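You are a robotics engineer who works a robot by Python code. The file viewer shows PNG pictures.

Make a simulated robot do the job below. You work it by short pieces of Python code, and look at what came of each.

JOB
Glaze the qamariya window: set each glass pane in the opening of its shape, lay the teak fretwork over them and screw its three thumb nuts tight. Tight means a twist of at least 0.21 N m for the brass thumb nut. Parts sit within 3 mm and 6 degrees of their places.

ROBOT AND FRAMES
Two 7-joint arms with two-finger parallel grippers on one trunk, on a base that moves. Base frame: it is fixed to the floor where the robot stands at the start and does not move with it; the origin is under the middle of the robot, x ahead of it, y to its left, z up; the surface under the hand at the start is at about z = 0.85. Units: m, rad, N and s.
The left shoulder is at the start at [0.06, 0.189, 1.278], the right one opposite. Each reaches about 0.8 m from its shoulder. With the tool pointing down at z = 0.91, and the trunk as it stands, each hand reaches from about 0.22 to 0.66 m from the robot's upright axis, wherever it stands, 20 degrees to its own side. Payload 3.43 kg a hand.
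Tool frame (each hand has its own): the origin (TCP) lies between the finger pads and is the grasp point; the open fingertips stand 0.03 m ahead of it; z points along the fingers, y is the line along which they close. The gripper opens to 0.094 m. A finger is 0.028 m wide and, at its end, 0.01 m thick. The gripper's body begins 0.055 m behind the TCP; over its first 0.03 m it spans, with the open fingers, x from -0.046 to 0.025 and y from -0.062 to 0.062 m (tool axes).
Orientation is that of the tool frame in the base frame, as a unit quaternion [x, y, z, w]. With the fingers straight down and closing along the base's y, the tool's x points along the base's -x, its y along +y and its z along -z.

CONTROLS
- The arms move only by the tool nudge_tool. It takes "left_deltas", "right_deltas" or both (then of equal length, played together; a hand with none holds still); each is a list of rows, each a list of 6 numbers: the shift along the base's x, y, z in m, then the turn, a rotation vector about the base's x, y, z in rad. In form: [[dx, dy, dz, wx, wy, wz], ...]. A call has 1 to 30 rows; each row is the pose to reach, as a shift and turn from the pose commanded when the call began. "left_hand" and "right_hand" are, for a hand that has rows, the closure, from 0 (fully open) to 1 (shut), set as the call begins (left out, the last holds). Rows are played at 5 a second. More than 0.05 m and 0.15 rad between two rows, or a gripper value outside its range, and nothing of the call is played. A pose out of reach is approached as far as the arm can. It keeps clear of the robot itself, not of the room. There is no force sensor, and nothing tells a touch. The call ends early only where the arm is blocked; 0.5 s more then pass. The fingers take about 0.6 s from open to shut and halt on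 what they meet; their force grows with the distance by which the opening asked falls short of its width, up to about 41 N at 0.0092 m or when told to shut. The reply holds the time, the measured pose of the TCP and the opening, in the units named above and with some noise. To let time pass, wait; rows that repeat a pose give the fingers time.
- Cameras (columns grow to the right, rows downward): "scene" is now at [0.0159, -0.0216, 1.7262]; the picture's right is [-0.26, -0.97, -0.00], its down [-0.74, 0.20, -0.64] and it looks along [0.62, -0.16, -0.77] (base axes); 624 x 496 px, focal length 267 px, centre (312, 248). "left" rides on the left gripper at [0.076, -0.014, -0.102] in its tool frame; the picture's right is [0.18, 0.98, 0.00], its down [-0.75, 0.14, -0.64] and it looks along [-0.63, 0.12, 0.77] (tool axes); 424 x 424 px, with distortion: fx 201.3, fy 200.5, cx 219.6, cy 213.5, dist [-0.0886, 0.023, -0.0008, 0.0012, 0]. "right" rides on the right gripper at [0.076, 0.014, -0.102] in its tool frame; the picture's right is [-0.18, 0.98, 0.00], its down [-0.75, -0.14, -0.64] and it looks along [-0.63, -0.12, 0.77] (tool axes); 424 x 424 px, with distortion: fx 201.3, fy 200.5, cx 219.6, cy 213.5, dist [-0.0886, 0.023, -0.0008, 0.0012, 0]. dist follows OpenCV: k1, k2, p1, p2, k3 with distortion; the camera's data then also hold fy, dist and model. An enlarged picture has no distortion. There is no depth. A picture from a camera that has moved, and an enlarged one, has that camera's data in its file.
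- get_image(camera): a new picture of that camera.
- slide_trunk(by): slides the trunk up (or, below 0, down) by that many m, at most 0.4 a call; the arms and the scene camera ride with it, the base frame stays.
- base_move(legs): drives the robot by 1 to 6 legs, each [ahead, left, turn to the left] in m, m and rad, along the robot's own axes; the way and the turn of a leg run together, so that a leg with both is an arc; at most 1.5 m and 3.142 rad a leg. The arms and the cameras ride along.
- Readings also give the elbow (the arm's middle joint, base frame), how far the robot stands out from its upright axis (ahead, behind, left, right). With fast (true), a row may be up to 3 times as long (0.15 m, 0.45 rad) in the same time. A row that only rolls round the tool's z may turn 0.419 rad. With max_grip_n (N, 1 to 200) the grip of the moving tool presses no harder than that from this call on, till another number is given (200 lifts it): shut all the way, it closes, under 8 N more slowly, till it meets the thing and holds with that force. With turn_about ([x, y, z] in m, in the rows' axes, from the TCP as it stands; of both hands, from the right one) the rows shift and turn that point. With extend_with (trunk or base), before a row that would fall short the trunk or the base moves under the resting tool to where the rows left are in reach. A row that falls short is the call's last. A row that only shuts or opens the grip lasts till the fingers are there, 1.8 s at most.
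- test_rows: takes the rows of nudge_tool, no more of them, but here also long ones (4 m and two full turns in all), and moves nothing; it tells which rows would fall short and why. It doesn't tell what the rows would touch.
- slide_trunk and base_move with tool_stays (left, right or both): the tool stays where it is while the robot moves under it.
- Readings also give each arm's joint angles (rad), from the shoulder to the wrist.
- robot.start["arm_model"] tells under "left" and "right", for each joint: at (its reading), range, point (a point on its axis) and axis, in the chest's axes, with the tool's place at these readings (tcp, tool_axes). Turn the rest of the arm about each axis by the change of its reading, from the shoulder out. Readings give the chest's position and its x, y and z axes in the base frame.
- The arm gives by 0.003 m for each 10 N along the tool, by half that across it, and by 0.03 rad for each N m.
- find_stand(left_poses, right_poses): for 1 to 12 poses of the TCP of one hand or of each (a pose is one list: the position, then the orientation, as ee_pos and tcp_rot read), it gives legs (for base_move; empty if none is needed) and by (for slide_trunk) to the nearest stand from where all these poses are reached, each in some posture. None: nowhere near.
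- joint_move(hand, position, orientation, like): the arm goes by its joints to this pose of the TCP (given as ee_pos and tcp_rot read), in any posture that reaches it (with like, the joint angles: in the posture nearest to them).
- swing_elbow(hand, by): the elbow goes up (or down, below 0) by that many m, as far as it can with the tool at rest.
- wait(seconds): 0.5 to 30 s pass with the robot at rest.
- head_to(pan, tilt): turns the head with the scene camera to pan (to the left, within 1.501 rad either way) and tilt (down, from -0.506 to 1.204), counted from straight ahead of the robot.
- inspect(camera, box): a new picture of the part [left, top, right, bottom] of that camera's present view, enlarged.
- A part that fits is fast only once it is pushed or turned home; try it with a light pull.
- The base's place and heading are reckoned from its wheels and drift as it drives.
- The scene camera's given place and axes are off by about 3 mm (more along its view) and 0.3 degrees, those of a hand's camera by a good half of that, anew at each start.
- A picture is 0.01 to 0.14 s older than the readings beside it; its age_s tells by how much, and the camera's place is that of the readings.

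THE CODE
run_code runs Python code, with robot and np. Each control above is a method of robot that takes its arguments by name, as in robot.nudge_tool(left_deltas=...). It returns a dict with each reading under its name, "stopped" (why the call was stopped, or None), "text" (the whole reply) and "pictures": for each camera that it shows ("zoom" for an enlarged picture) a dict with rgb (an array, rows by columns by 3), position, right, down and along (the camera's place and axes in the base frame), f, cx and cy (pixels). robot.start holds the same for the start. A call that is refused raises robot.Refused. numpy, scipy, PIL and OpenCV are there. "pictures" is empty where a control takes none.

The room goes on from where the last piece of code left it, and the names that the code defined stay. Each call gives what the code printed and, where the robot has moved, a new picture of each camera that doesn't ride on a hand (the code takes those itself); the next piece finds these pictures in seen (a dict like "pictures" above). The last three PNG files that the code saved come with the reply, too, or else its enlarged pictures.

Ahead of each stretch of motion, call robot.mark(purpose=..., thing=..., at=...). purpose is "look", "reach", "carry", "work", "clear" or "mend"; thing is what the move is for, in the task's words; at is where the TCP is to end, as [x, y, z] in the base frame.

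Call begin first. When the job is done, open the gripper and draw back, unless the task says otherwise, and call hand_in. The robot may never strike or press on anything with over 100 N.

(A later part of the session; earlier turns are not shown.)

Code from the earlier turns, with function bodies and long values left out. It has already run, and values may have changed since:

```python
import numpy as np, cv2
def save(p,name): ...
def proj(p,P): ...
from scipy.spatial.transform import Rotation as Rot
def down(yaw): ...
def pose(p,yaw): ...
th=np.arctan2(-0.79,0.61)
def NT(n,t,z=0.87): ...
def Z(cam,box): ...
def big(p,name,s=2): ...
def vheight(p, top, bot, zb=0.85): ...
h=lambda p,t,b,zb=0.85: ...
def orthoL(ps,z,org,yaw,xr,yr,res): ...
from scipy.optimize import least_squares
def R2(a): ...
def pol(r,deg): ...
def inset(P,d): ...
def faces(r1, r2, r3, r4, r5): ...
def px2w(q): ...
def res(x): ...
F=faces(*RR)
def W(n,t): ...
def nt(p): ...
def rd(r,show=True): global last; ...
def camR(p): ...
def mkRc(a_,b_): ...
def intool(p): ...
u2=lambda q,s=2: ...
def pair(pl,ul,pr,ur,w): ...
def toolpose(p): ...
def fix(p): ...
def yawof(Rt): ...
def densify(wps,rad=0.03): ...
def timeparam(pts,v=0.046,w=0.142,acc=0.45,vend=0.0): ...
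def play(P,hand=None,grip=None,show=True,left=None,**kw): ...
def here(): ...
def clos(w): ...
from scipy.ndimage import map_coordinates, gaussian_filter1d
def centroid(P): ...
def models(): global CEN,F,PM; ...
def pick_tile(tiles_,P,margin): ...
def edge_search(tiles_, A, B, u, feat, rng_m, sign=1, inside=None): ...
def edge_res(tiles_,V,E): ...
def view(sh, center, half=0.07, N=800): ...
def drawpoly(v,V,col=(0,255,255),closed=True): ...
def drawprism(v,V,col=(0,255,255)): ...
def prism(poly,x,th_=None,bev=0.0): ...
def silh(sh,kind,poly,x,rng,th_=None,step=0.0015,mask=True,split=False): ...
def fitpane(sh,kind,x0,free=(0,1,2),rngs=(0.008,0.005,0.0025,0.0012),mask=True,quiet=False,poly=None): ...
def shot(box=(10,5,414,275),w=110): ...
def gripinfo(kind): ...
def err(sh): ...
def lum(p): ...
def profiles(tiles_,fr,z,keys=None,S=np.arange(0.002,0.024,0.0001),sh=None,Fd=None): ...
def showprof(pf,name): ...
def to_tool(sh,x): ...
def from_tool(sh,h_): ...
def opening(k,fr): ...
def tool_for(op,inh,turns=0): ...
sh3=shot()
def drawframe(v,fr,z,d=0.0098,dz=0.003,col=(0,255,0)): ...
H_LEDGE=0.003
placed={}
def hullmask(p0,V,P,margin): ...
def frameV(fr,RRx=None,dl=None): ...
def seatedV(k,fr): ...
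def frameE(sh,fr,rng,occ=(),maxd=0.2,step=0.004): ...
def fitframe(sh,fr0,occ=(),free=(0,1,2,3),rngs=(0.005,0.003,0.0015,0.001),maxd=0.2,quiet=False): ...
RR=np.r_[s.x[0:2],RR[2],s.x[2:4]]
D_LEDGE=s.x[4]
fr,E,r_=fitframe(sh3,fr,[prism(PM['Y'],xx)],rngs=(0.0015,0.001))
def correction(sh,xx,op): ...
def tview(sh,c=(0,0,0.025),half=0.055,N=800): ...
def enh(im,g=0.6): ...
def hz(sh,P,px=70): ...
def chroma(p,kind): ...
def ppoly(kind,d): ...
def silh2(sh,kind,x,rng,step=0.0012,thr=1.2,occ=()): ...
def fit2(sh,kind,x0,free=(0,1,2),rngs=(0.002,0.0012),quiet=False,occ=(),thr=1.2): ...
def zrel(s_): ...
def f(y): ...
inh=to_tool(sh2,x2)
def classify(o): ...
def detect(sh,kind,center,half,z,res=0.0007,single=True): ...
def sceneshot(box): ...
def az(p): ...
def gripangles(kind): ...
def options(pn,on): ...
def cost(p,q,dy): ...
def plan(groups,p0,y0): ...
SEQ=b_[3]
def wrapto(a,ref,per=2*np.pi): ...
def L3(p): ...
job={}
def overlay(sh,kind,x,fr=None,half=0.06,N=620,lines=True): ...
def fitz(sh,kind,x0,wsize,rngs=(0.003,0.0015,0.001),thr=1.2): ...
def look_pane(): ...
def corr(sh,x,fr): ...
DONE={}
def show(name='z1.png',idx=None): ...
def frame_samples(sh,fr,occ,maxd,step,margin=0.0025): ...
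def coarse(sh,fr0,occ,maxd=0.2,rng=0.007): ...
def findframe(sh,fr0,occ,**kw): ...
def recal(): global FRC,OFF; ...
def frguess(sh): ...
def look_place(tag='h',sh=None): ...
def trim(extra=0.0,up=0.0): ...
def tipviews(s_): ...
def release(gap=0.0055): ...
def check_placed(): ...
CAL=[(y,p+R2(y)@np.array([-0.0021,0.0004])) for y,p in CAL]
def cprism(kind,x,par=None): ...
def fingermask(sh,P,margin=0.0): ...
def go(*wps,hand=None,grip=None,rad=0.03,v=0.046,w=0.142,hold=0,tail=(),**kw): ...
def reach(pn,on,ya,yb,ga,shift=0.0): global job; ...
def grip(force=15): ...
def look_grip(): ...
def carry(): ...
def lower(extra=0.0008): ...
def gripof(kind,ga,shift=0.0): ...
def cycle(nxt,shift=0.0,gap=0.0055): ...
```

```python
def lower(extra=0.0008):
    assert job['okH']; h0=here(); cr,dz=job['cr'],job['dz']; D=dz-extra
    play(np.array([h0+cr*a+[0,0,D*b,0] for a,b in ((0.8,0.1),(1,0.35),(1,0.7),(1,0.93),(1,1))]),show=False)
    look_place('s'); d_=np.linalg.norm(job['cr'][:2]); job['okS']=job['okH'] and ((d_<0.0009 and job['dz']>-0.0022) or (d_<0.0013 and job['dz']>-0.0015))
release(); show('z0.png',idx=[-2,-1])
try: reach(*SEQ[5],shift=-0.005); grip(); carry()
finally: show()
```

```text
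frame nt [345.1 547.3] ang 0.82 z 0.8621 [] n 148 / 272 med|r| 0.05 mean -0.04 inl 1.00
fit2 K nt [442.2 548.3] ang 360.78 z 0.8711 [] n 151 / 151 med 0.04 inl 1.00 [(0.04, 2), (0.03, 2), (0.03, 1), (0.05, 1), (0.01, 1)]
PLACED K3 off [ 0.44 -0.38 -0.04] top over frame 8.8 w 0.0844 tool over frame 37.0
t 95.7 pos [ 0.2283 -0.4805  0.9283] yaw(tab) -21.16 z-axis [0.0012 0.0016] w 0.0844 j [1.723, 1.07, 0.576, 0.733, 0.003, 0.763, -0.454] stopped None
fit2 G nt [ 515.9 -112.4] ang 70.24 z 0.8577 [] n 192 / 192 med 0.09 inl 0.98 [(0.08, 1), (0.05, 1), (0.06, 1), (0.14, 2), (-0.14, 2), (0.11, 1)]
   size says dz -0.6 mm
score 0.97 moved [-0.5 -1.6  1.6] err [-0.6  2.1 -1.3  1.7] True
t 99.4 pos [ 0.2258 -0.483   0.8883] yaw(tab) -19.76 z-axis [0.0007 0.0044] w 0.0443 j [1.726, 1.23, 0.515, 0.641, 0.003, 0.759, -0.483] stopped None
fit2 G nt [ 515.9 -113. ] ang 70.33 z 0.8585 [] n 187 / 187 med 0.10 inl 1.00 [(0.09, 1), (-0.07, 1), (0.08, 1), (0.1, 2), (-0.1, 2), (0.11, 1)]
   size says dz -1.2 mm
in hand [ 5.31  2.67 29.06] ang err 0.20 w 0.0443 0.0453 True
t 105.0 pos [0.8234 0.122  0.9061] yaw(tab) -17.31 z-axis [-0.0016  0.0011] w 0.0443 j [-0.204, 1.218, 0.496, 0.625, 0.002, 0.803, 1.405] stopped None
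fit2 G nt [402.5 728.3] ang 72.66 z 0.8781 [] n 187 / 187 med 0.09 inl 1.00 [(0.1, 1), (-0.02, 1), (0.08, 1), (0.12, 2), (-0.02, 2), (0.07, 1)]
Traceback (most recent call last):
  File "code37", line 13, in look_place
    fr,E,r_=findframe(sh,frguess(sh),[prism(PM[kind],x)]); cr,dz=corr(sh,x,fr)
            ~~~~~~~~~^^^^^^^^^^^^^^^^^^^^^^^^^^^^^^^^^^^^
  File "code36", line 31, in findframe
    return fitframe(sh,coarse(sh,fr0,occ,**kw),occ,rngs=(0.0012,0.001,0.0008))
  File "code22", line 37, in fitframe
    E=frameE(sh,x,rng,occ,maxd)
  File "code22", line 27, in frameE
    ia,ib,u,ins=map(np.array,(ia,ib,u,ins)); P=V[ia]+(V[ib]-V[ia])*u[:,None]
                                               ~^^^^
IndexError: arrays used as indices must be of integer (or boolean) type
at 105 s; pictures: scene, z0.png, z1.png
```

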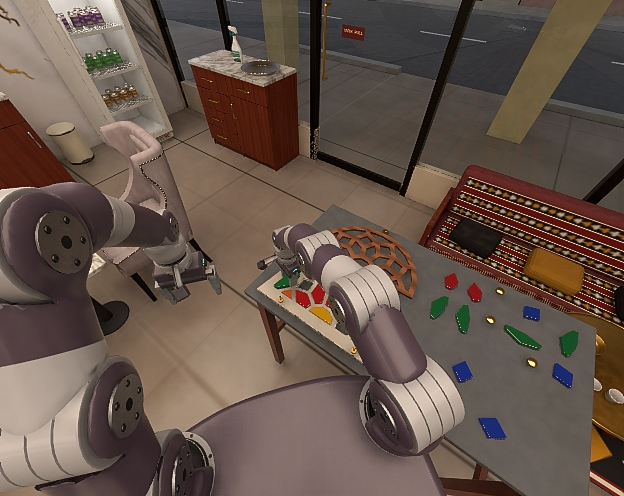

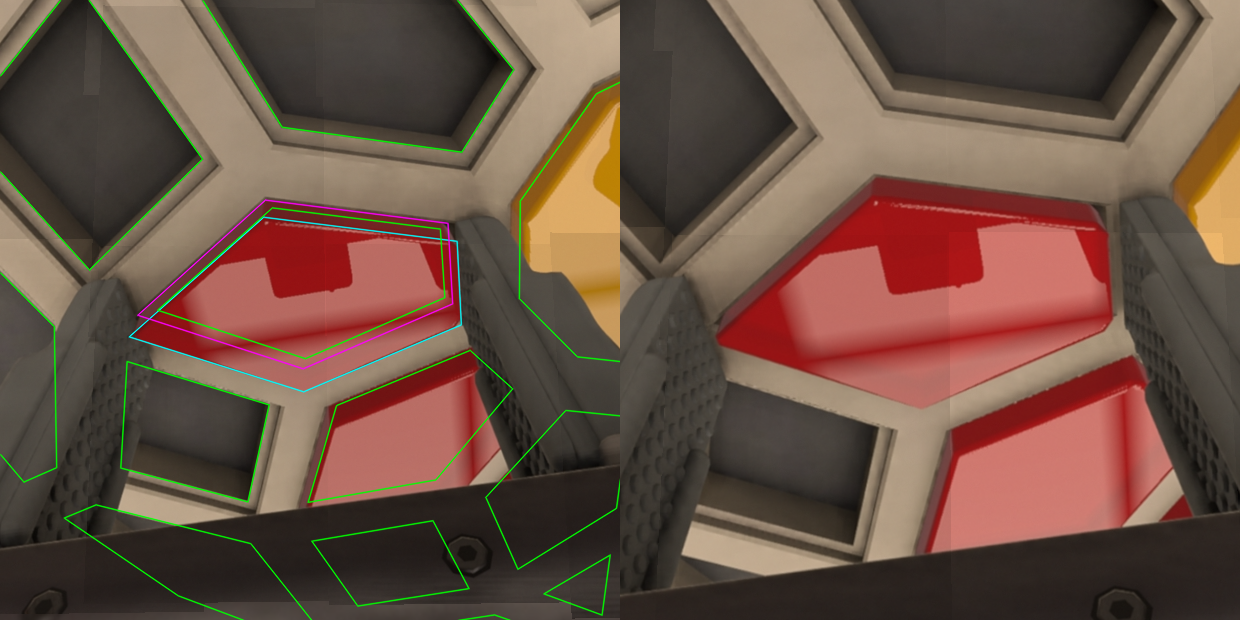

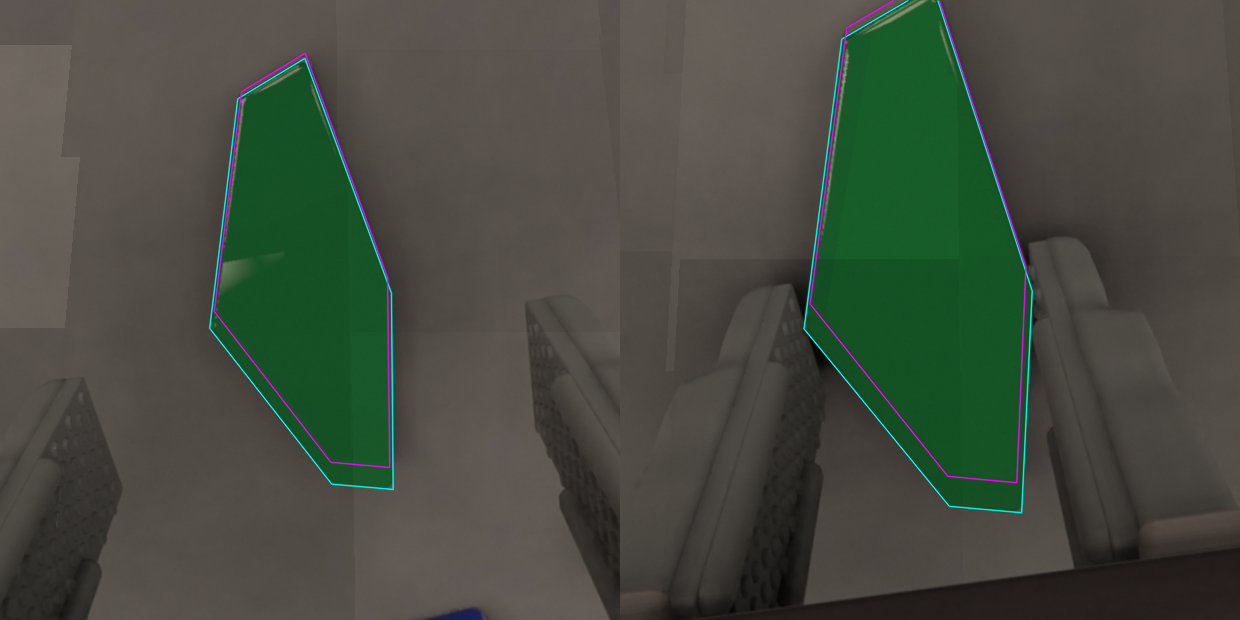

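```python
OUT0=np.array([pol(RR[4],a) for a in range(-90,91,18)])
def outer(do,db): return inset(OUT0,np.r_[np.full(10,-do),-db])
def extraV(fr,par):
    do,db,ho,dw,hw=par; O=outer(do,db)[::-1]   # reversed: left normal points outward (to the dark side)
    V=np.vstack([np.c_[O,np.full(len(O),-ho)]]+[np.c_[inset(P,dw),np.full(len(P),-hw)] for P in F.values()]+[np.c_[inset(P,D_LEDGE),np.full(len(P),-H_LEDGE)] for P in F.values()])
    Rm=Rot.from_euler('z',fr[2]).as_matrix()
    if len(fr)>4: Rm=Rot.from_rotvec([fr[4],fr[5],0]).as_matrix()@Rm
    return V@Rm.T+np.array([fr[0],fr[1],fr[3]])
LOOPS=[('out','O',11)]+[('rim',k,len(P)) for k,P in F.items()]+[('ledge',k,len(P)) for k,P in F.items()]
STUD=np.array([[-0.0235,-0.1515],[-0.0235,0.1515],[0.2385,0.0]])
def cylV(c,r,z0,z1): a=np.linspace(0,2*np.pi,16,endpoint=False); return np.vstack([np.c_[c[0]+r*np.cos(a),c[1]+r*np.sin(a),np.full(16,z)] for z in (z0,z1)])
def studocc(fr):
    C=STUD@R2(fr[2]).T+fr[:2]; return [cylV(c,0.012,fr[3],fr[3]+0.01) for c in C]+[cylV(c,0.005,fr[3],fr[3]+0.032) for c in C]
def samples2(sh,fr,par,occ,plc,types=('out','rim','ledge'),maxd=0.2,step=0.003,margin=0.0012):
    V=extraV(fr,par); cam=sh['tiles'][0]['position']; rows=[]; i0=0
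    for ty,k,n in LOOPS:
        if ty in types and not(ty=='ledge' and k in plc):
            for a in range(n):
                A,B=V[i0+a],V[i0+(a+1)%n]; L_=np.linalg.norm(B-A); e=(B-A)/L_; nn=np.array([-e[1],e[0],0])
                for s_ in np.arange(0.004,L_-0.0039,step):
                    Q=A+e*s_; sl=(cam-Q)@nn/(cam[2]-Q[2])
                    if np.linalg.norm((cam-Q)[:2])>maxd: continue
                    if ty=='ledge' and sl<-0.7: continue
                    if ty=='out' and sl<-0.8: continue
                    if ty=='rim' and (sl<-0.3 if k in plc else sl<0.25): continue
                    rows.append((i0+a,i0+(a+1)%n,s_/L_,Q,nn,ty))
        i0+=n
    ia,ib,u,P,N,ty=[np.array([r_[i] for r_ in rows]) for i in range(6)]
    m=fingermask(sh,P,0.002) if 'pos' in sh else np.zeros(len(P),bool)
    for O in list(occ)+studocc(fr): m|=hullmask(sh['tiles'][0],O,P,margin)
    for k in plc: m|=hullmask(sh['tiles'][0],seatedV(k,fr),P,0.0005)
    m|=pick_tile(sh['tiles'],P,8)<0
    return V,ia[~m],ib[~m],u[~m],P[~m],N[~m],ty[~m]
def frameE2(sh,fr,par,rng,occ,plc,types=('out','rim','ledge'),maxd=0.2):
    V,ia,ib,u,P,N,ty=samples2(sh,fr,par,occ,plc,types,maxd)
    o=edge_search(sh['tiles'],V[ia],V[ib],u,lum,rng,sign=-1,inside=P+N*0.005); o=[e for e in o if e[4]>0.035]
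    k=np.array([e[0] for e in o],int)
    return dict(ia=ia[k],ib=ib[k],u=u[k],ty=ty[k],ti=np.array([e[1] for e in o]),q=np.array([e[2] for e in o]),n=np.array([e[3] for e in o]),sc=np.array([e[5] for e in o]),tot=len(u))
par=np.array([0.031,0.0345,0.002,0.0066,0.0006])
order=list(placed); data=[(sh3,fr,[prism(PM['Y'],from_tool(sh3,inh))],[])]
for i,k in enumerate(order):
    if k in DONE:
        j=DONE[k]; data.append((j['sh_h'],j['fr_h'],[prism(PM[k[0]],from_tool(j['sh_h'],j['inh']))],order[:i]))
for ro,rr in ((0.005,0.001),(0.002,0.0007),(0.001,0.0006)):
    Es=[(s_,f_,frameE2(s_,f_,par,ro,oc,pl,('out',)),frameE2(s_,f_,par,rr,oc,pl,('rim',))) for s_,f_,oc,pl in data]
    fun=lambda y:np.concatenate([edge_res(s_['tiles'],extraV(f_,y),E) for s_,f_,*EE in Es for E in EE if len(E['u'])])
    s=least_squares(fun,par,loss='cauchy',f_scale=max(0.15,ro*200),x_scale=1e-3); par=s.x; print(np.round(par*1000,2),np.median(abs(s.fun)),np.mean(abs(s.fun)<0.3))
for s_,f_,*EE in Es: print([(len(E['u']),E['tot'],np.round(np.percentile(edge_res(s_['tiles'],extraV(f_,par),E),[10,50,90]),2).tolist()) for E in EE if len(E['u'])])
FPAR=par
```

```text
Traceback (most recent call last):
  File "code50", line 46, in <module>
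    Es=[(s_,f_,frameE2(s_,f_,par,ro,oc,pl,('out',)),frameE2(s_,f_,par,rr,oc,pl,('rim',))) for s_,f_,oc,pl in data]
               ~~~~~~~^^^^^^^^^^^^^^^^^^^^^^^^^^^^^
  File "code50", line 36, in frameE2
    V,ia,ib,u,P,N,ty=samples2(sh,fr,par,occ,plc,types,maxd)
                     ~~~~~~~~^^^^^^^^^^^^^^^^^^^^^^^^^^^^^^
  File "code50", line 30, in samples2
    m=fingermask(sh,P,0.002) if 'pos' in sh else np.zeros(len(P),bool)
      ~~~~~~~~~~^^^^^^^^^^^^
  File "code43", line 16, in fingermask
    o=(sh['full']['position']-sh['pos'])@sh['Rt']; Q=(P-sh['pos'])@sh['Rt']; w=sh['width']/2; m=np.zeros(len(P),bool)
                                                      ~^~~~~~~~~~
ValueError: operands could not be broadcast together with shapes (0,) (3,)
at 105 s; pictures: none, as the robot has not moved
```

```python
_fe2=frameE2
def frameE2(*a,**k):
    try: return _fe2(*a,**k)
    except (ValueError,IndexError): return dict(u=np.zeros(0),tot=0)
for ro,rr in ((0.005,0.001),(0.002,0.0007),(0.001,0.0006)):
    Es=[(s_,f_,frameE2(s_,f_,par,ro,oc,pl,('out',)),frameE2(s_,f_,par,rr,oc,pl,('rim',))) for s_,f_,oc,pl in data]
    fun=lambda y:np.concatenate([edge_res(s_['tiles'],extraV(f_,y),E) for s_,f_,*EE in Es for E in EE if len(E['u'])])
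    s=least_squares(fun,par,loss='cauchy',f_scale=max(0.15,ro*200),x_scale=1e-3); par=s.x; print(np.round(par*1000,2),np.median(abs(s.fun)),np.mean(abs(s.fun)<0.3))
for s_,f_,*EE in Es: print([(len(E['u']),E['tot'],np.round(np.percentile(edge_res(s_['tiles'],extraV(f_,par),E),[10,50,90]),2).tolist()) for E in EE if len(E['u'])])
FPAR=par
def coarse2(sh,fr0,occ,rng=0.005):
    V,ia,ib,u,P,N,ty=samples2(sh,fr0,FPAR,occ,list(placed),margin=0.002); ti=pick_tile(sh['tiles'],P,8)
    S=np.arange(-0.016,0.016,0.0001); G=np.zeros((len(P),len(S))); cam=sh['tiles'][0]['position']
    for j in range(len(P)):
        nk=6 if ty[j]=='rim' else 14; ker=np.r_[np.ones(nk),-np.ones(nk)]/nk
        p=sh['tiles'][ti[j]]; uv,_=proj(p,P[j]+S[:,None]*N[j]); pr=map_coordinates(lum(p),[uv[:,1],uv[:,0]],order=1,mode='nearest')
        G[j]=np.clip(np.convolve(np.pad(pr,16,mode='edge'),ker[::-1],'same')[16:-16],-0.3,0.6 if ty[j]=='rim' else 1.0)
    sl=((cam-P)*N).sum(1)/(cam[2]-P[:,2]); best=(-9,)
    g=np.arange(-rng,rng+1e-6,0.0003); DX,DY=[a.ravel() for a in np.meshgrid(g,g)]; c0=P.mean(0); rot=(-(P[:,1]-c0[1])*N[:,0]+(P[:,0]-c0[0])*N[:,1])
    for dz in np.arange(-0.003,0.0031,0.00075):
        for da in (-0.006,0,0.006):
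            s_=DX[:,None]*N[:,0]+DY[:,None]*N[:,1]-dz*sl+da*rot; idx=np.clip(np.round((s_-S[0])/0.0001).astype(int),0,len(S)-1)
            sc=G[np.arange(len(P)),idx].mean(1); i=np.argmax(sc)
            if sc[i]>best[0]: best=(sc[i],DX[i],DY[i],dz,da)
    x=np.array(fr0,float); x[:2]=c0[:2]+R2(best[4])@(x[:2]-c0[:2])+best[1:3]; x[2]+=best[4]; x[3]+=best[3]; return x
def findframe(sh,fr0,occ,rng=0.005):
    x=coarse2(sh,fr0,occ,rng)
    for rg in (0.0009,0.0007,0.0006):
        E=frameE2(sh,x,FPAR,rg,occ,list(placed))
        s=least_squares(lambda y:edge_res(sh['tiles'],extraV(y,FPAR),E),x,loss='cauchy',f_scale=0.2,x_scale=np.array([1,1,10,1])*1e-3); x=s.x
    r_=s.fun; J=s.jac; sd=np.sqrt(np.diag(np.linalg.inv(J.T@J)))*0.1
    print('frame nt',np.round(nt(x)*1000,1),'ang %.2f'%np.degrees(x[2]-th),'z %.4f'%x[3],{t_:(int((E['ty']==t_).sum()),round(float(np.median(abs(r_[E['ty']==t_]))),2)) for t_ in set(E['ty'].tolist())},'/',E['tot'],'inl %.2f'%np.mean(abs(r_)<0.4),'sd z %.2f'%(sd[3]*1000))
    return x,E,r_
def drawframe(v,fr,z=None,**k):
    V=extraV(fr,FPAR); i0=0
    for ty,k,n in LOOPS:
        Q=V[i0:i0+n]; i0+=n
        if ty=='ledge': continue
        for a in range(n):
            seg=Q[[a,(a+1)%n]]; seg=np.linspace(seg[0],seg[1],12); seg=seg[proj(v,seg)[1]>0.05]
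            if len(seg)>1: drawpoly(v,seg,(0,255,0),False)
look_place(); job['ims'][-1]=overlay(job['sh_h'],'G',from_tool(job['sh_h'],job['inh']),job['fr_h'],0.1,1100); show(idx=[-1]); job['ims'].pop();
```

```text
[34.34 34.38  0.84  6.6   0.09] 0.05177204724443328 0.9650872817955112
[34.44 34.37  0.81  6.6   0.09] 0.0413892426083928 1.0
[34.44 34.37  0.82  6.6   0.09] 0.04112207592371806 1.0
[(34, 34, [0.08, 0.13, 0.19]), (99, 99, [-0.08, -0.0, 0.13])]
[(99, 99, [-0.08, -0.04, -0.0]), (63, 63, [-0.05, -0.0, 0.07])]
[(95, 95, [-0.04, 0.05, 0.07]), (50, 50, [-0.03, -0.01, 0.06])]
[(77, 77, [-0.13, -0.04, 0.08]), (36, 36, [-0.03, -0.01, 0.02])]
[(56, 56, [-0.04, -0.01, 0.03]), (99, 99, [-0.07, 0.01, 0.04])]
[(88, 88, [-0.16, 0.01, 0.12])]
fit2 G nt [402.5 728.3] ang 72.66 z 0.8781 [] n 187 / 187 med 0.09 inl 1.00 [(0.1, 1), (-0.03, 1), (0.07, 1), (0.12, 2), (-0.03, 2), (0.08, 1)]
frame nt [346.8 544.5] ang 0.78 z 0.8619 {'rim': (48, 0.04), 'ledge': (7, 0.07), 'out': (83, 0.02)} / 138 inl 0.92 sd z 0.05
slip [ 0.05 -0.   -0.   -0.07] corr [-1.6  -1.84  0.    0.06] dz -7.2 True
at 105 s; pictures: z1.png
```

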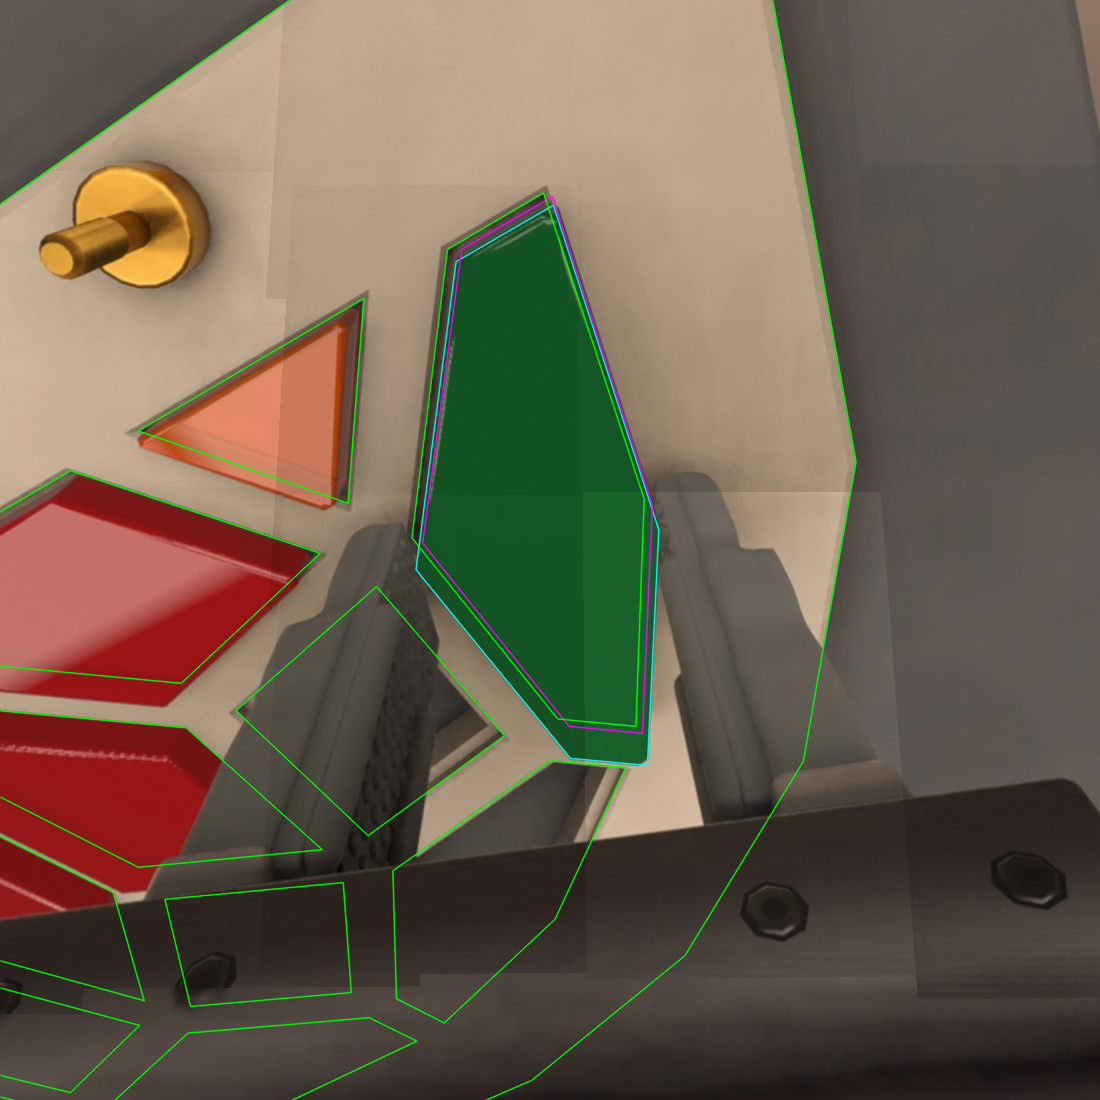

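```python
CAL.append((job['sh_h']['cmd'][3],job['fr_h'][:2]-err(job['sh_h'])[:2])); recal()
cycle(SEQ[6])
```

```text
cal [348.  546.8] [ 0.6 -0.9] res 1.6
fit2 G nt [402.4 726.8] ang 72.78 z 0.8709 [] n 187 / 187 med 0.13 inl 1.00 [(0.14, 1), (0.17, 1), (0.11, 1), (0.16, 2), (0.03, 2), (0.12, 1)]
frame nt [345.3 546.4] ang 0.72 z 0.8586 {'rim': (49, 0.02), 'ledge': (5, 0.38), 'out': (80, 0.02)} / 136 inl 0.96 sd z 0.06
slip [ 0.06 -0.04  0.    0.03] corr [ 0.22  1.2   0.   -0.02] dz -3.3 True
seat ok False
at 107 s; pictures: scene, z1.png
```

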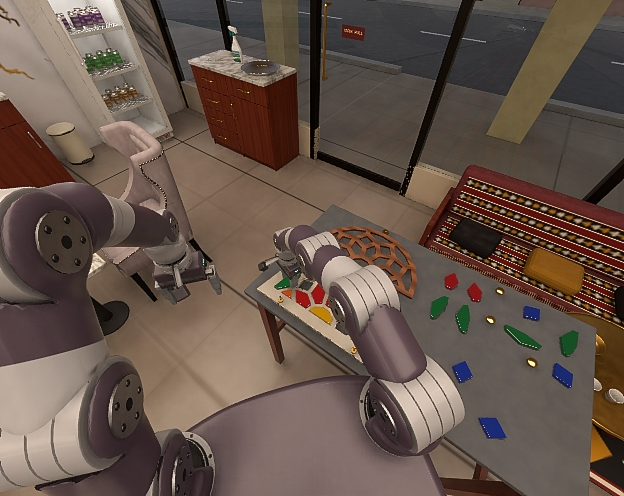

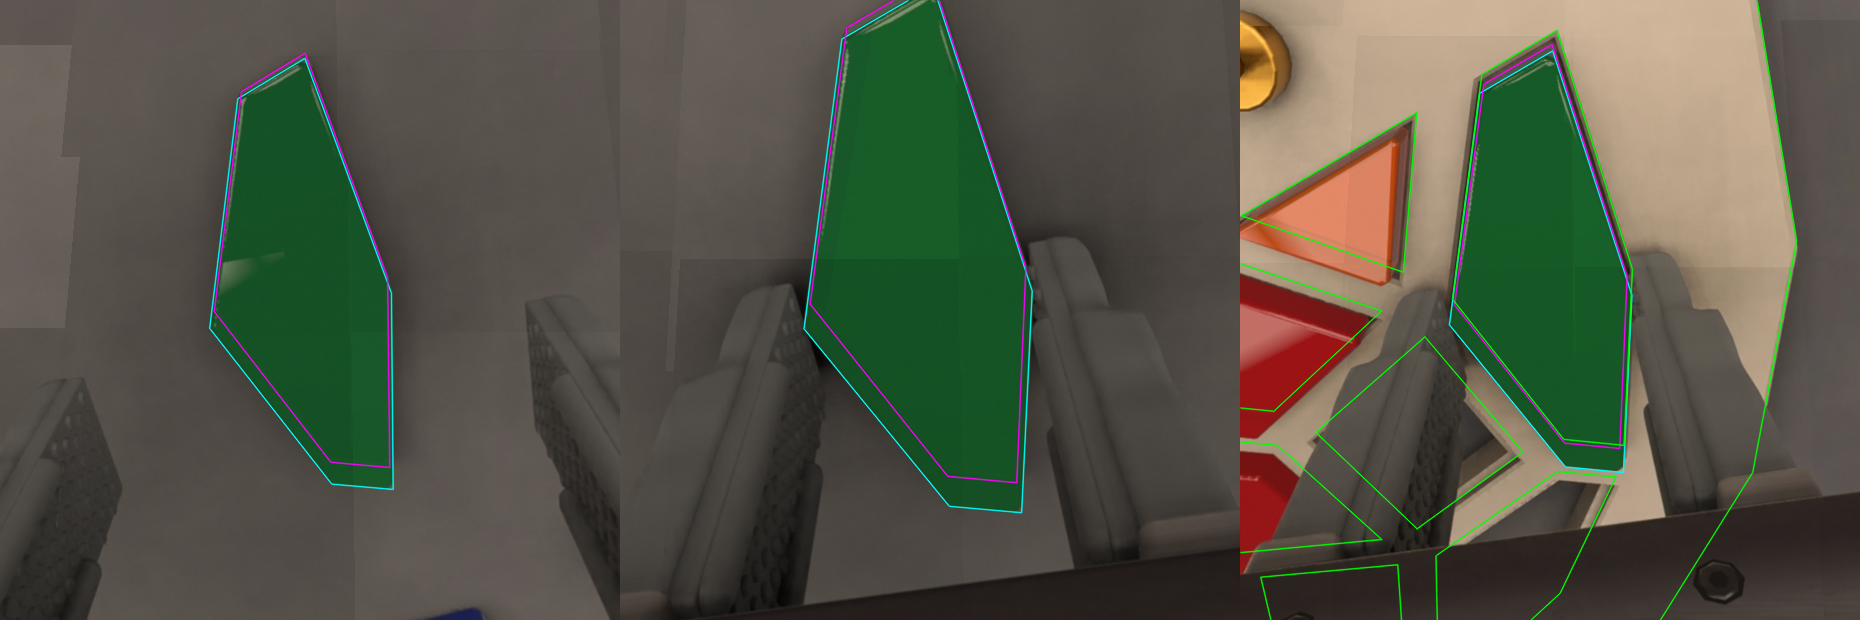

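```python
for tag in 'hs':
    s_=job['sh_'+tag]; f_=job['fr_'+tag]; x=from_tool(s_,job['inh']); print(tag,np.round(err(s_)*1000,1),s_['Rt'][:,2],s_['ee'],s_['cmd'])
    v=view(s_,s_['pos']+s_['Rt']@np.array([0.045,-0.015,0.04]),0.06,900); raw=v['rgb'].copy(); drawframe(v,f_); save(dict(rgb=np.hstack([raw,v['rgb']])),'z%s.png'%tag)
```

```text
h [-0.6  1.5  1.2 -3.3] [-8.35475655e-05 -1.32075748e-03 -9.99999124e-01] [0.8234 0.122  0.9061] [ 0.82240769  0.1191327   0.906      -1.2149225 ]
s [-0.1  2.4  0.4 -4. ] [-2.57713449e-03  6.17642822e-04 -9.99996488e-01] [0.8231 0.1188 0.8997] [ 0.82080695  0.11729237  0.89950128 -1.21392792]
at 107 s; pictures: zh.png, zs.png
```

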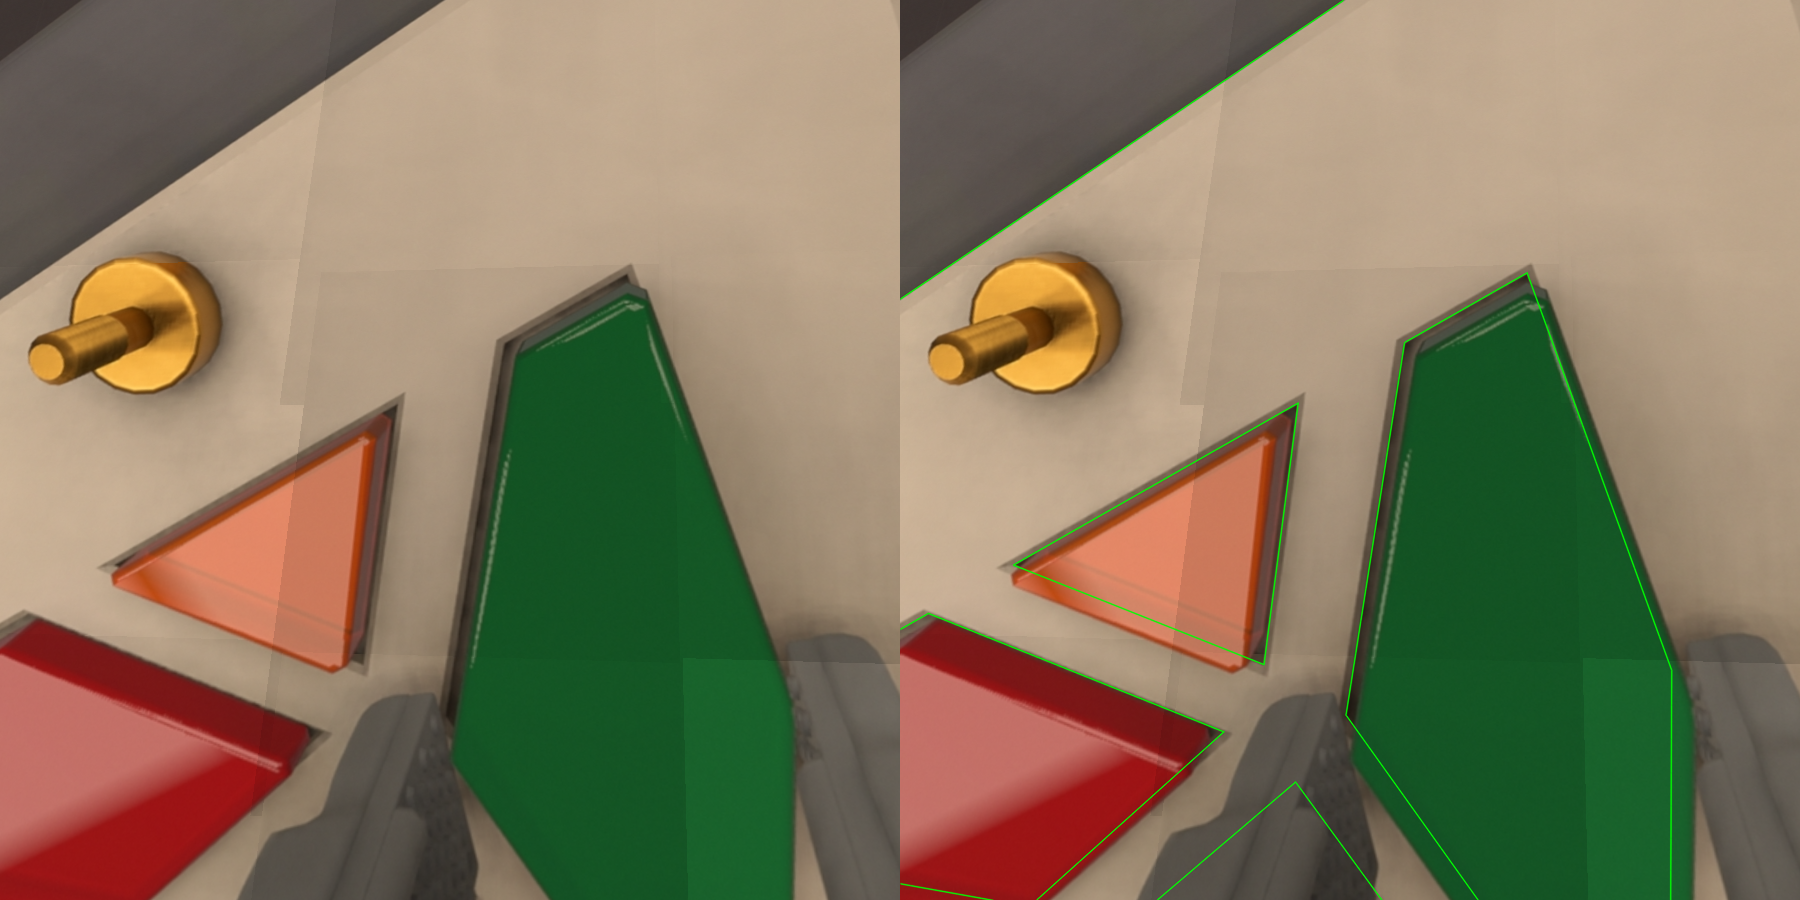

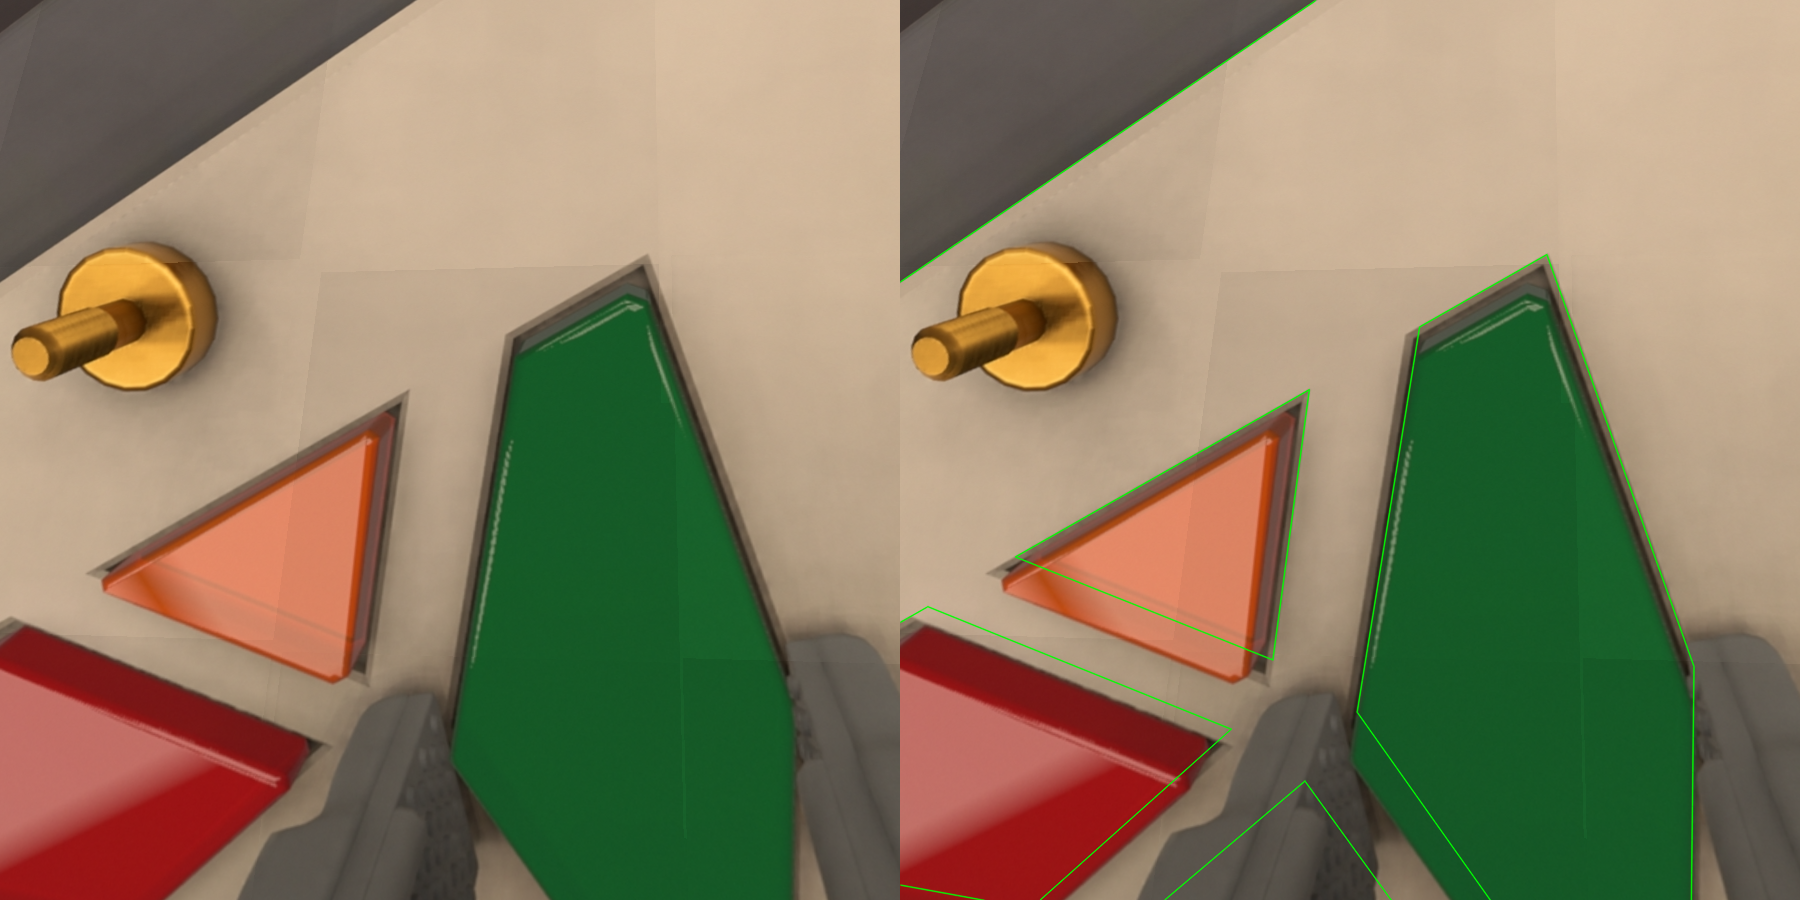

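```python
def extraV(fr,par):
    key=tuple(par)
    if key not in _ev:
        do,db,ho,dw,hw,dt,ht=par; O=outer(do,db)[::-1]
        _ev[key]=np.vstack([np.c_[O,np.full(len(O),-ho)]]+[np.c_[inset(P,d_),np.full(len(P),-h_)] for d_,h_ in ((dw,hw),(D_LEDGE,H_LEDGE),(dt,ht)) for P in F.values()])
    V=_ev[key]; Rm=Rot.from_euler('z',fr[2]).as_matrix()
    if len(fr)>4: Rm=Rot.from_rotvec([fr[4],fr[5],0]).as_matrix()@Rm
    return V@Rm.T+np.array([fr[0],fr[1],fr[3]])
_ev={}
LOOPS=[('out','O',11)]+[(t_,k,len(P)) for t_ in ('rim','ledge','top') for k,P in F.items()]
def samples2(sh,fr,par,occ,plc,types=('out','rim','ledge','top'),maxd=0.2,step=0.003,margin=0.0012):
    V=extraV(fr,par); cam=sh['tiles'][0]['position']; rows=[]; i0=0
    for ty,k,n in LOOPS:
        if ty in types and not(ty=='ledge' and k in plc):
            for a in range(n):
                A,B=V[i0+a],V[i0+(a+1)%n]; L_=np.linalg.norm(B-A); e=(B-A)/L_; nn=np.array([-e[1],e[0],0])
                for s_ in np.arange(0.004,L_-0.0039,step):
                    Q=A+e*s_; sl=(cam-Q)@nn/(cam[2]-Q[2])
                    if np.linalg.norm((cam-Q)[:2])>maxd: continue
                    if sl<{'ledge':-0.7,'out':-0.8,'top':-0.3,'rim':-0.7 if k in plc else 0.25}[ty]: continue
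                    rows.append((i0+a,i0+(a+1)%n,s_/L_,Q,nn,ty))
        i0+=n
    ia,ib,u,P,N,ty=[np.array([r_[i] for r_ in rows]) for i in range(6)]
    m=fingermask(sh,P,0.002) if 'pos' in sh else np.zeros(len(P),bool)
    for O in list(occ)+studocc(fr): m|=hullmask(sh['tiles'][0],O,P,margin)
    for k in plc:
        V_=seatedV(k,fr); V_[len(V_)//2:,2]=fr[3]; m|=hullmask(sh['tiles'][0],V_,P,0.0004)
    m|=pick_tile(sh['tiles'],P,8)<0
    return V,ia[~m],ib[~m],u[~m],P[~m],N[~m],ty[~m]
def frameE2(sh,fr,par,rng,occ,plc,types=('out','rim','ledge','top'),maxd=0.2):
    try: V,ia,ib,u,P,N,ty=samples2(sh,fr,par,occ,plc,types,maxd)
    except (ValueError,IndexError): return dict(u=np.zeros(0),tot=0)
    o=edge_search(sh['tiles'],V[ia],V[ib],u,lum,rng,sign=-1,inside=P+N*0.005); o=[e for e in o if e[4]>0.025]
    k=np.array([e[0] for e in o],int)
    return dict(ia=ia[k],ib=ib[k],u=u[k],ty=ty[k],ti=np.array([e[1] for e in o]),q=np.array([e[2] for e in o]),n=np.array([e[3] for e in o]),sc=np.array([e[5] for e in o]),tot=len(u))
y=np.array([0.0055,-0.001])
for rr in (0.0005,0.0004):
    Es=[(s_,f_,frameE2(s_,f_,np.r_[FPAR[:5],y],rr,oc,pl,('top',))) for s_,f_,oc,pl in data]
    s=least_squares(lambda y:np.concatenate([edge_res(s_['tiles'],extraV(f_,np.r_[FPAR[:5],y]),E) for s_,f_,E in Es]),y,loss='cauchy',f_scale=0.15,x_scale=1e-3); y=s.x; print(y*1000,np.median(abs(s.fun)),np.mean(abs(s.fun)<0.3),[(len(E['u']),E['tot']) for _,_,E in Es])
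FPAR=np.r_[FPAR[:5],y]
def coarse2(sh,fr0,occ,rng=0.005,rz=0.003):
    V,ia,ib,u,P,N,ty=samples2(sh,fr0,FPAR,occ,list(placed),margin=0.0015); ti=pick_tile(sh['tiles'],P,8)
    S=np.arange(-0.016,0.016,0.0001); G=np.zeros((len(P),len(S))); cam=sh['tiles'][0]['position']
    for j in range(len(P)):
        nk=5 if ty[j] in('rim','top') else 10; ker=np.r_[np.ones(nk),-np.ones(nk)]/nk
        p=sh['tiles'][ti[j]]; uv,_=proj(p,P[j]+S[:,None]*N[j]); pr=map_coordinates(lum(p),[uv[:,1],uv[:,0]],order=1,mode='nearest')
        g=np.convolve(np.pad(pr,16,mode='edge'),ker[::-1],'same')[16:-16]
        G[j]=np.clip(g,-0.2,{'top':0.2,'rim':0.5}.get(ty[j],0.8))
        if ty[j]=='top': G[j]=2*(G[j]-np.clip(np.convolve(np.pad(pr,16,mode='edge'),np.r_[np.ones(4)/4,np.zeros(6),-np.ones(4)/4,np.zeros(14)][::-1],'same')[16:-16],0,0.3))
    sl=((cam-P)*N).sum(1)/(cam[2]-P[:,2]); best=(-9,)
    g=np.arange(-rng,rng+1e-6,0.00025); DX,DY=[a.ravel() for a in np.meshgrid(g,g)]; c0=P.mean(0); rot=(-(P[:,1]-c0[1])*N[:,0]+(P[:,0]-c0[0])*N[:,1])
    for dz in np.arange(-rz,rz+1e-5,0.0005):
        for da in (-0.004,0,0.004):
            s_=DX[:,None]*N[:,0]+DY[:,None]*N[:,1]-dz*sl+da*rot; idx=np.clip(np.round((s_-S[0])/0.0001).astype(int),0,len(S)-1)
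            sc=G[np.arange(len(P)),idx].mean(1); i=np.argmax(sc)
            if sc[i]>best[0]: best=(sc[i],DX[i],DY[i],dz,da)
    x=np.array(fr0,float); x[:2]=c0[:2]+R2(best[4])@(x[:2]-c0[:2])+best[1:3]; x[2]+=best[4]; x[3]+=best[3]; return x
def findframe(sh,fr0,occ,rng=0.005):
    x=coarse2(sh,fr0,occ,rng); x=coarse2(sh,x,occ,0.0015,0.0015)
    for rg in (0.0005,0.0004):
        E=frameE2(sh,x,FPAR,rg,occ,list(placed))
        s=least_squares(lambda y:edge_res(sh['tiles'],extraV(y,FPAR),E),x,loss='cauchy',f_scale=0.2,x_scale=np.array([1,1,10,1])*1e-3); x=s.x
    r_=np.r_[s.fun,np.ones(E['tot']-len(s.fun))*0.5]; r_=r_ if len(s.fun)<0.7*E['tot'] else s.fun
    print('frame nt',np.round(nt(x)*1000,1),'ang %.2f'%np.degrees(x[2]-th),'z %.4f'%x[3],{t_:(int((E['ty']==t_).sum()),round(float(np.median(abs(s.fun[E['ty']==t_]))),2)) for t_ in sorted(set(E['ty'].tolist()))},'/',E['tot'],'inl %.2f'%np.mean(abs(s.fun)<0.3))
    return x,E,r_
def drawframe(v,fr,z=None,**k):
    V=extraV(fr,FPAR); i0=0
    for ty,k,n in LOOPS:
        Q=V[i0:i0+n]; i0+=n
        if ty in('ledge','rim'): continue
        for a in range(n):
            seg=Q[[a,(a+1)%n]]; seg=np.linspace(seg[0],seg[1],12); seg=seg[proj(v,seg)[1]>0.05]
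            if len(seg)>1: drawpoly(v,seg,(0,255,0),False)
look_place('h',job['sh_h']); look_place('s',job['sh_s']); show(idx=[-2,-1])
```

```text
[ 5.59729709 -1.0796341 ] 0.02921666615014642 0.9811111111111112 [(226, 245), (111, 116), (116, 119), (95, 95), (144, 158), (208, 252)]
[ 5.59726009 -1.07839429] 0.028099842544481956 0.9806598407281001 [(224, 241), (110, 116), (105, 108), (92, 93), (141, 156), (207, 249)]
fit2 G nt [402.5 728.3] ang 72.66 z 0.8781 [] n 187 / 187 med 0.09 inl 1.00 [(0.1, 1), (-0.03, 1), (0.07, 1), (0.12, 2), (-0.03, 2), (0.08, 1)]
frame nt [346.8 544.5] ang 0.78 z 0.8619 {'ledge': (7, 0.08), 'out': (83, 0.01), 'rim': (67, 0.05), 'top': (71, 0.03)} / 228 inl 0.93
slip [ 0.05 -0.   -0.   -0.07] corr [-1.6  -1.85  0.    0.06] dz -7.2 True
fit2 G nt [402.4 726.8] ang 72.78 z 0.8709 [] n 187 / 187 med 0.13 inl 1.00 [(0.14, 1), (0.17, 1), (0.11, 1), (0.16, 2), (0.03, 2), (0.12, 1)]
frame nt [345.9 545.5] ang 0.75 z 0.8613 {'ledge': (4, 0.03), 'out': (79, 0.03), 'rim': (68, 0.04), 'top': (87, 0.03)} / 238 inl 0.93
slip [ 0.06 -0.04  0.    0.03] corr [-0.1   0.27  0.    0.01] dz -0.5 True
at 107 s; pictures: z1.png
```

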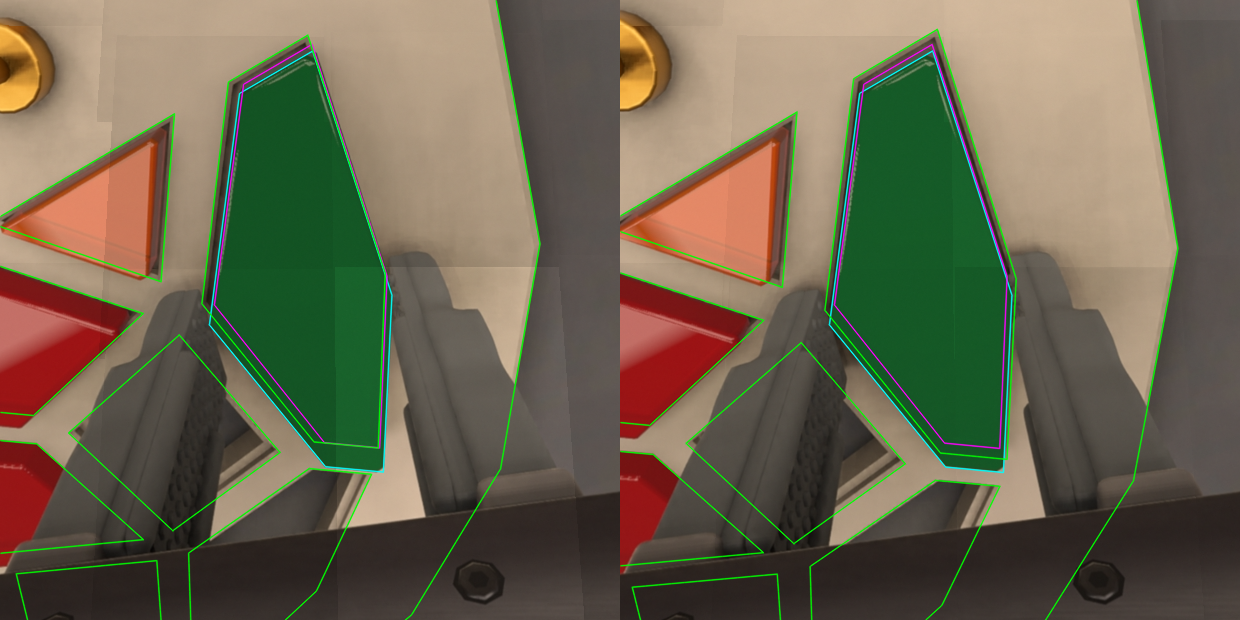

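```python
release(); show('z0.png',idx=[-2,-1])
try: reach(*SEQ[6]); grip(); carry()
finally: show()
```

```text
frame nt [345.9 545.2] ang 0.82 z 0.8618 {'ledge': (6, 0.02), 'out': (77, 0.03), 'rim': (66, 0.04), 'top': (92, 0.03)} / 242 inl 0.94
fit2 G nt [402.5 726.1] ang 72.81 z 0.8708 [] n 182 / 189 med 0.08 inl 1.00 [(0.08, 1), (-0.01, 1), (0.04, 1), (0.11, 2), (-0.18, 2), (0.07, 1)]
PLACED G5 off [ 0.5  -0.46 -0.  ] top over frame 8.6 w 0.0496 tool over frame 38.7
t 111.5 pos [ 0.591  -0.3691  0.9289] yaw(tab) -8.09 z-axis [0. 0.] w 0.0496 j [0.937, 0.941, 0.703, 0.827, 0.0, 0.668, 0.106] stopped None
fit2 G nt [648.8 237. ] ang 262.78 z 0.8588 [] n 192 / 192 med 0.09 inl 1.00 [(-0.14, 2), (0.11, 2), (-0.08, 1), (-0.09, 1), (-0.13, 1), (0.02, 1)]
   size says dz 0.4 mm
score 1.00 moved [-2.8  0.8  1. ] err [-0.7  0.9  0.4 -1.8] True
t 115.3 pos [ 0.5876 -0.3668  0.8873] yaw(tab) -7.16 z-axis [-0.0072 -0.0005] w 0.0442 j [0.939, 1.066, 0.686, 0.766, -0.007, 0.625, 0.091] stopped None
fit2 G nt [649.7 237.3] ang 262.65 z 0.8597 [] n 170 / 174 med 0.07 inl 1.00 [(-0.07, 2), (0.14, 2), (0.03, 1), (-0.06, 1), None, (0.02, 1)]
   size says dz -0.2 mm
in hand [-1.71 -2.68 28.34] ang err -0.07 w 0.0442 0.0453 True
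t 119.5 pos [ 0.7611 -0.0868  0.9045] yaw(tab) 91.12 z-axis [-0.0007  0.0019] w 0.0442 j [0.223, 0.934, 0.75, 0.857, 0.005, 0.6, -0.916] stopped None
fit2 G nt [536.1 551. ] ang 360.82 z 0.8774 [] n 139 / 174 med 0.04 inl 1.00 [(-0.06, 2), (-0.01, 2), (-0.0, 1), (-0.04, 1), None, (0.0, 1)]
frame nt [344.7 546.3] ang 0.78 z 0.8612 {'ledge': (133, 0.04), 'out': (34, 0.05), 'rim': (63, 0.16), 'top': (131, 0.03)} / 381 inl 0.94
slip [-0.13  0.06  0.   -0.03] corr [-2.57  0.12  0.   -0.07] dz -7.2 True
cal [347.9 546.6] [ 0.5 -0.6] res 1.8
at 120 s; pictures: scene, z0.png, z1.png
```

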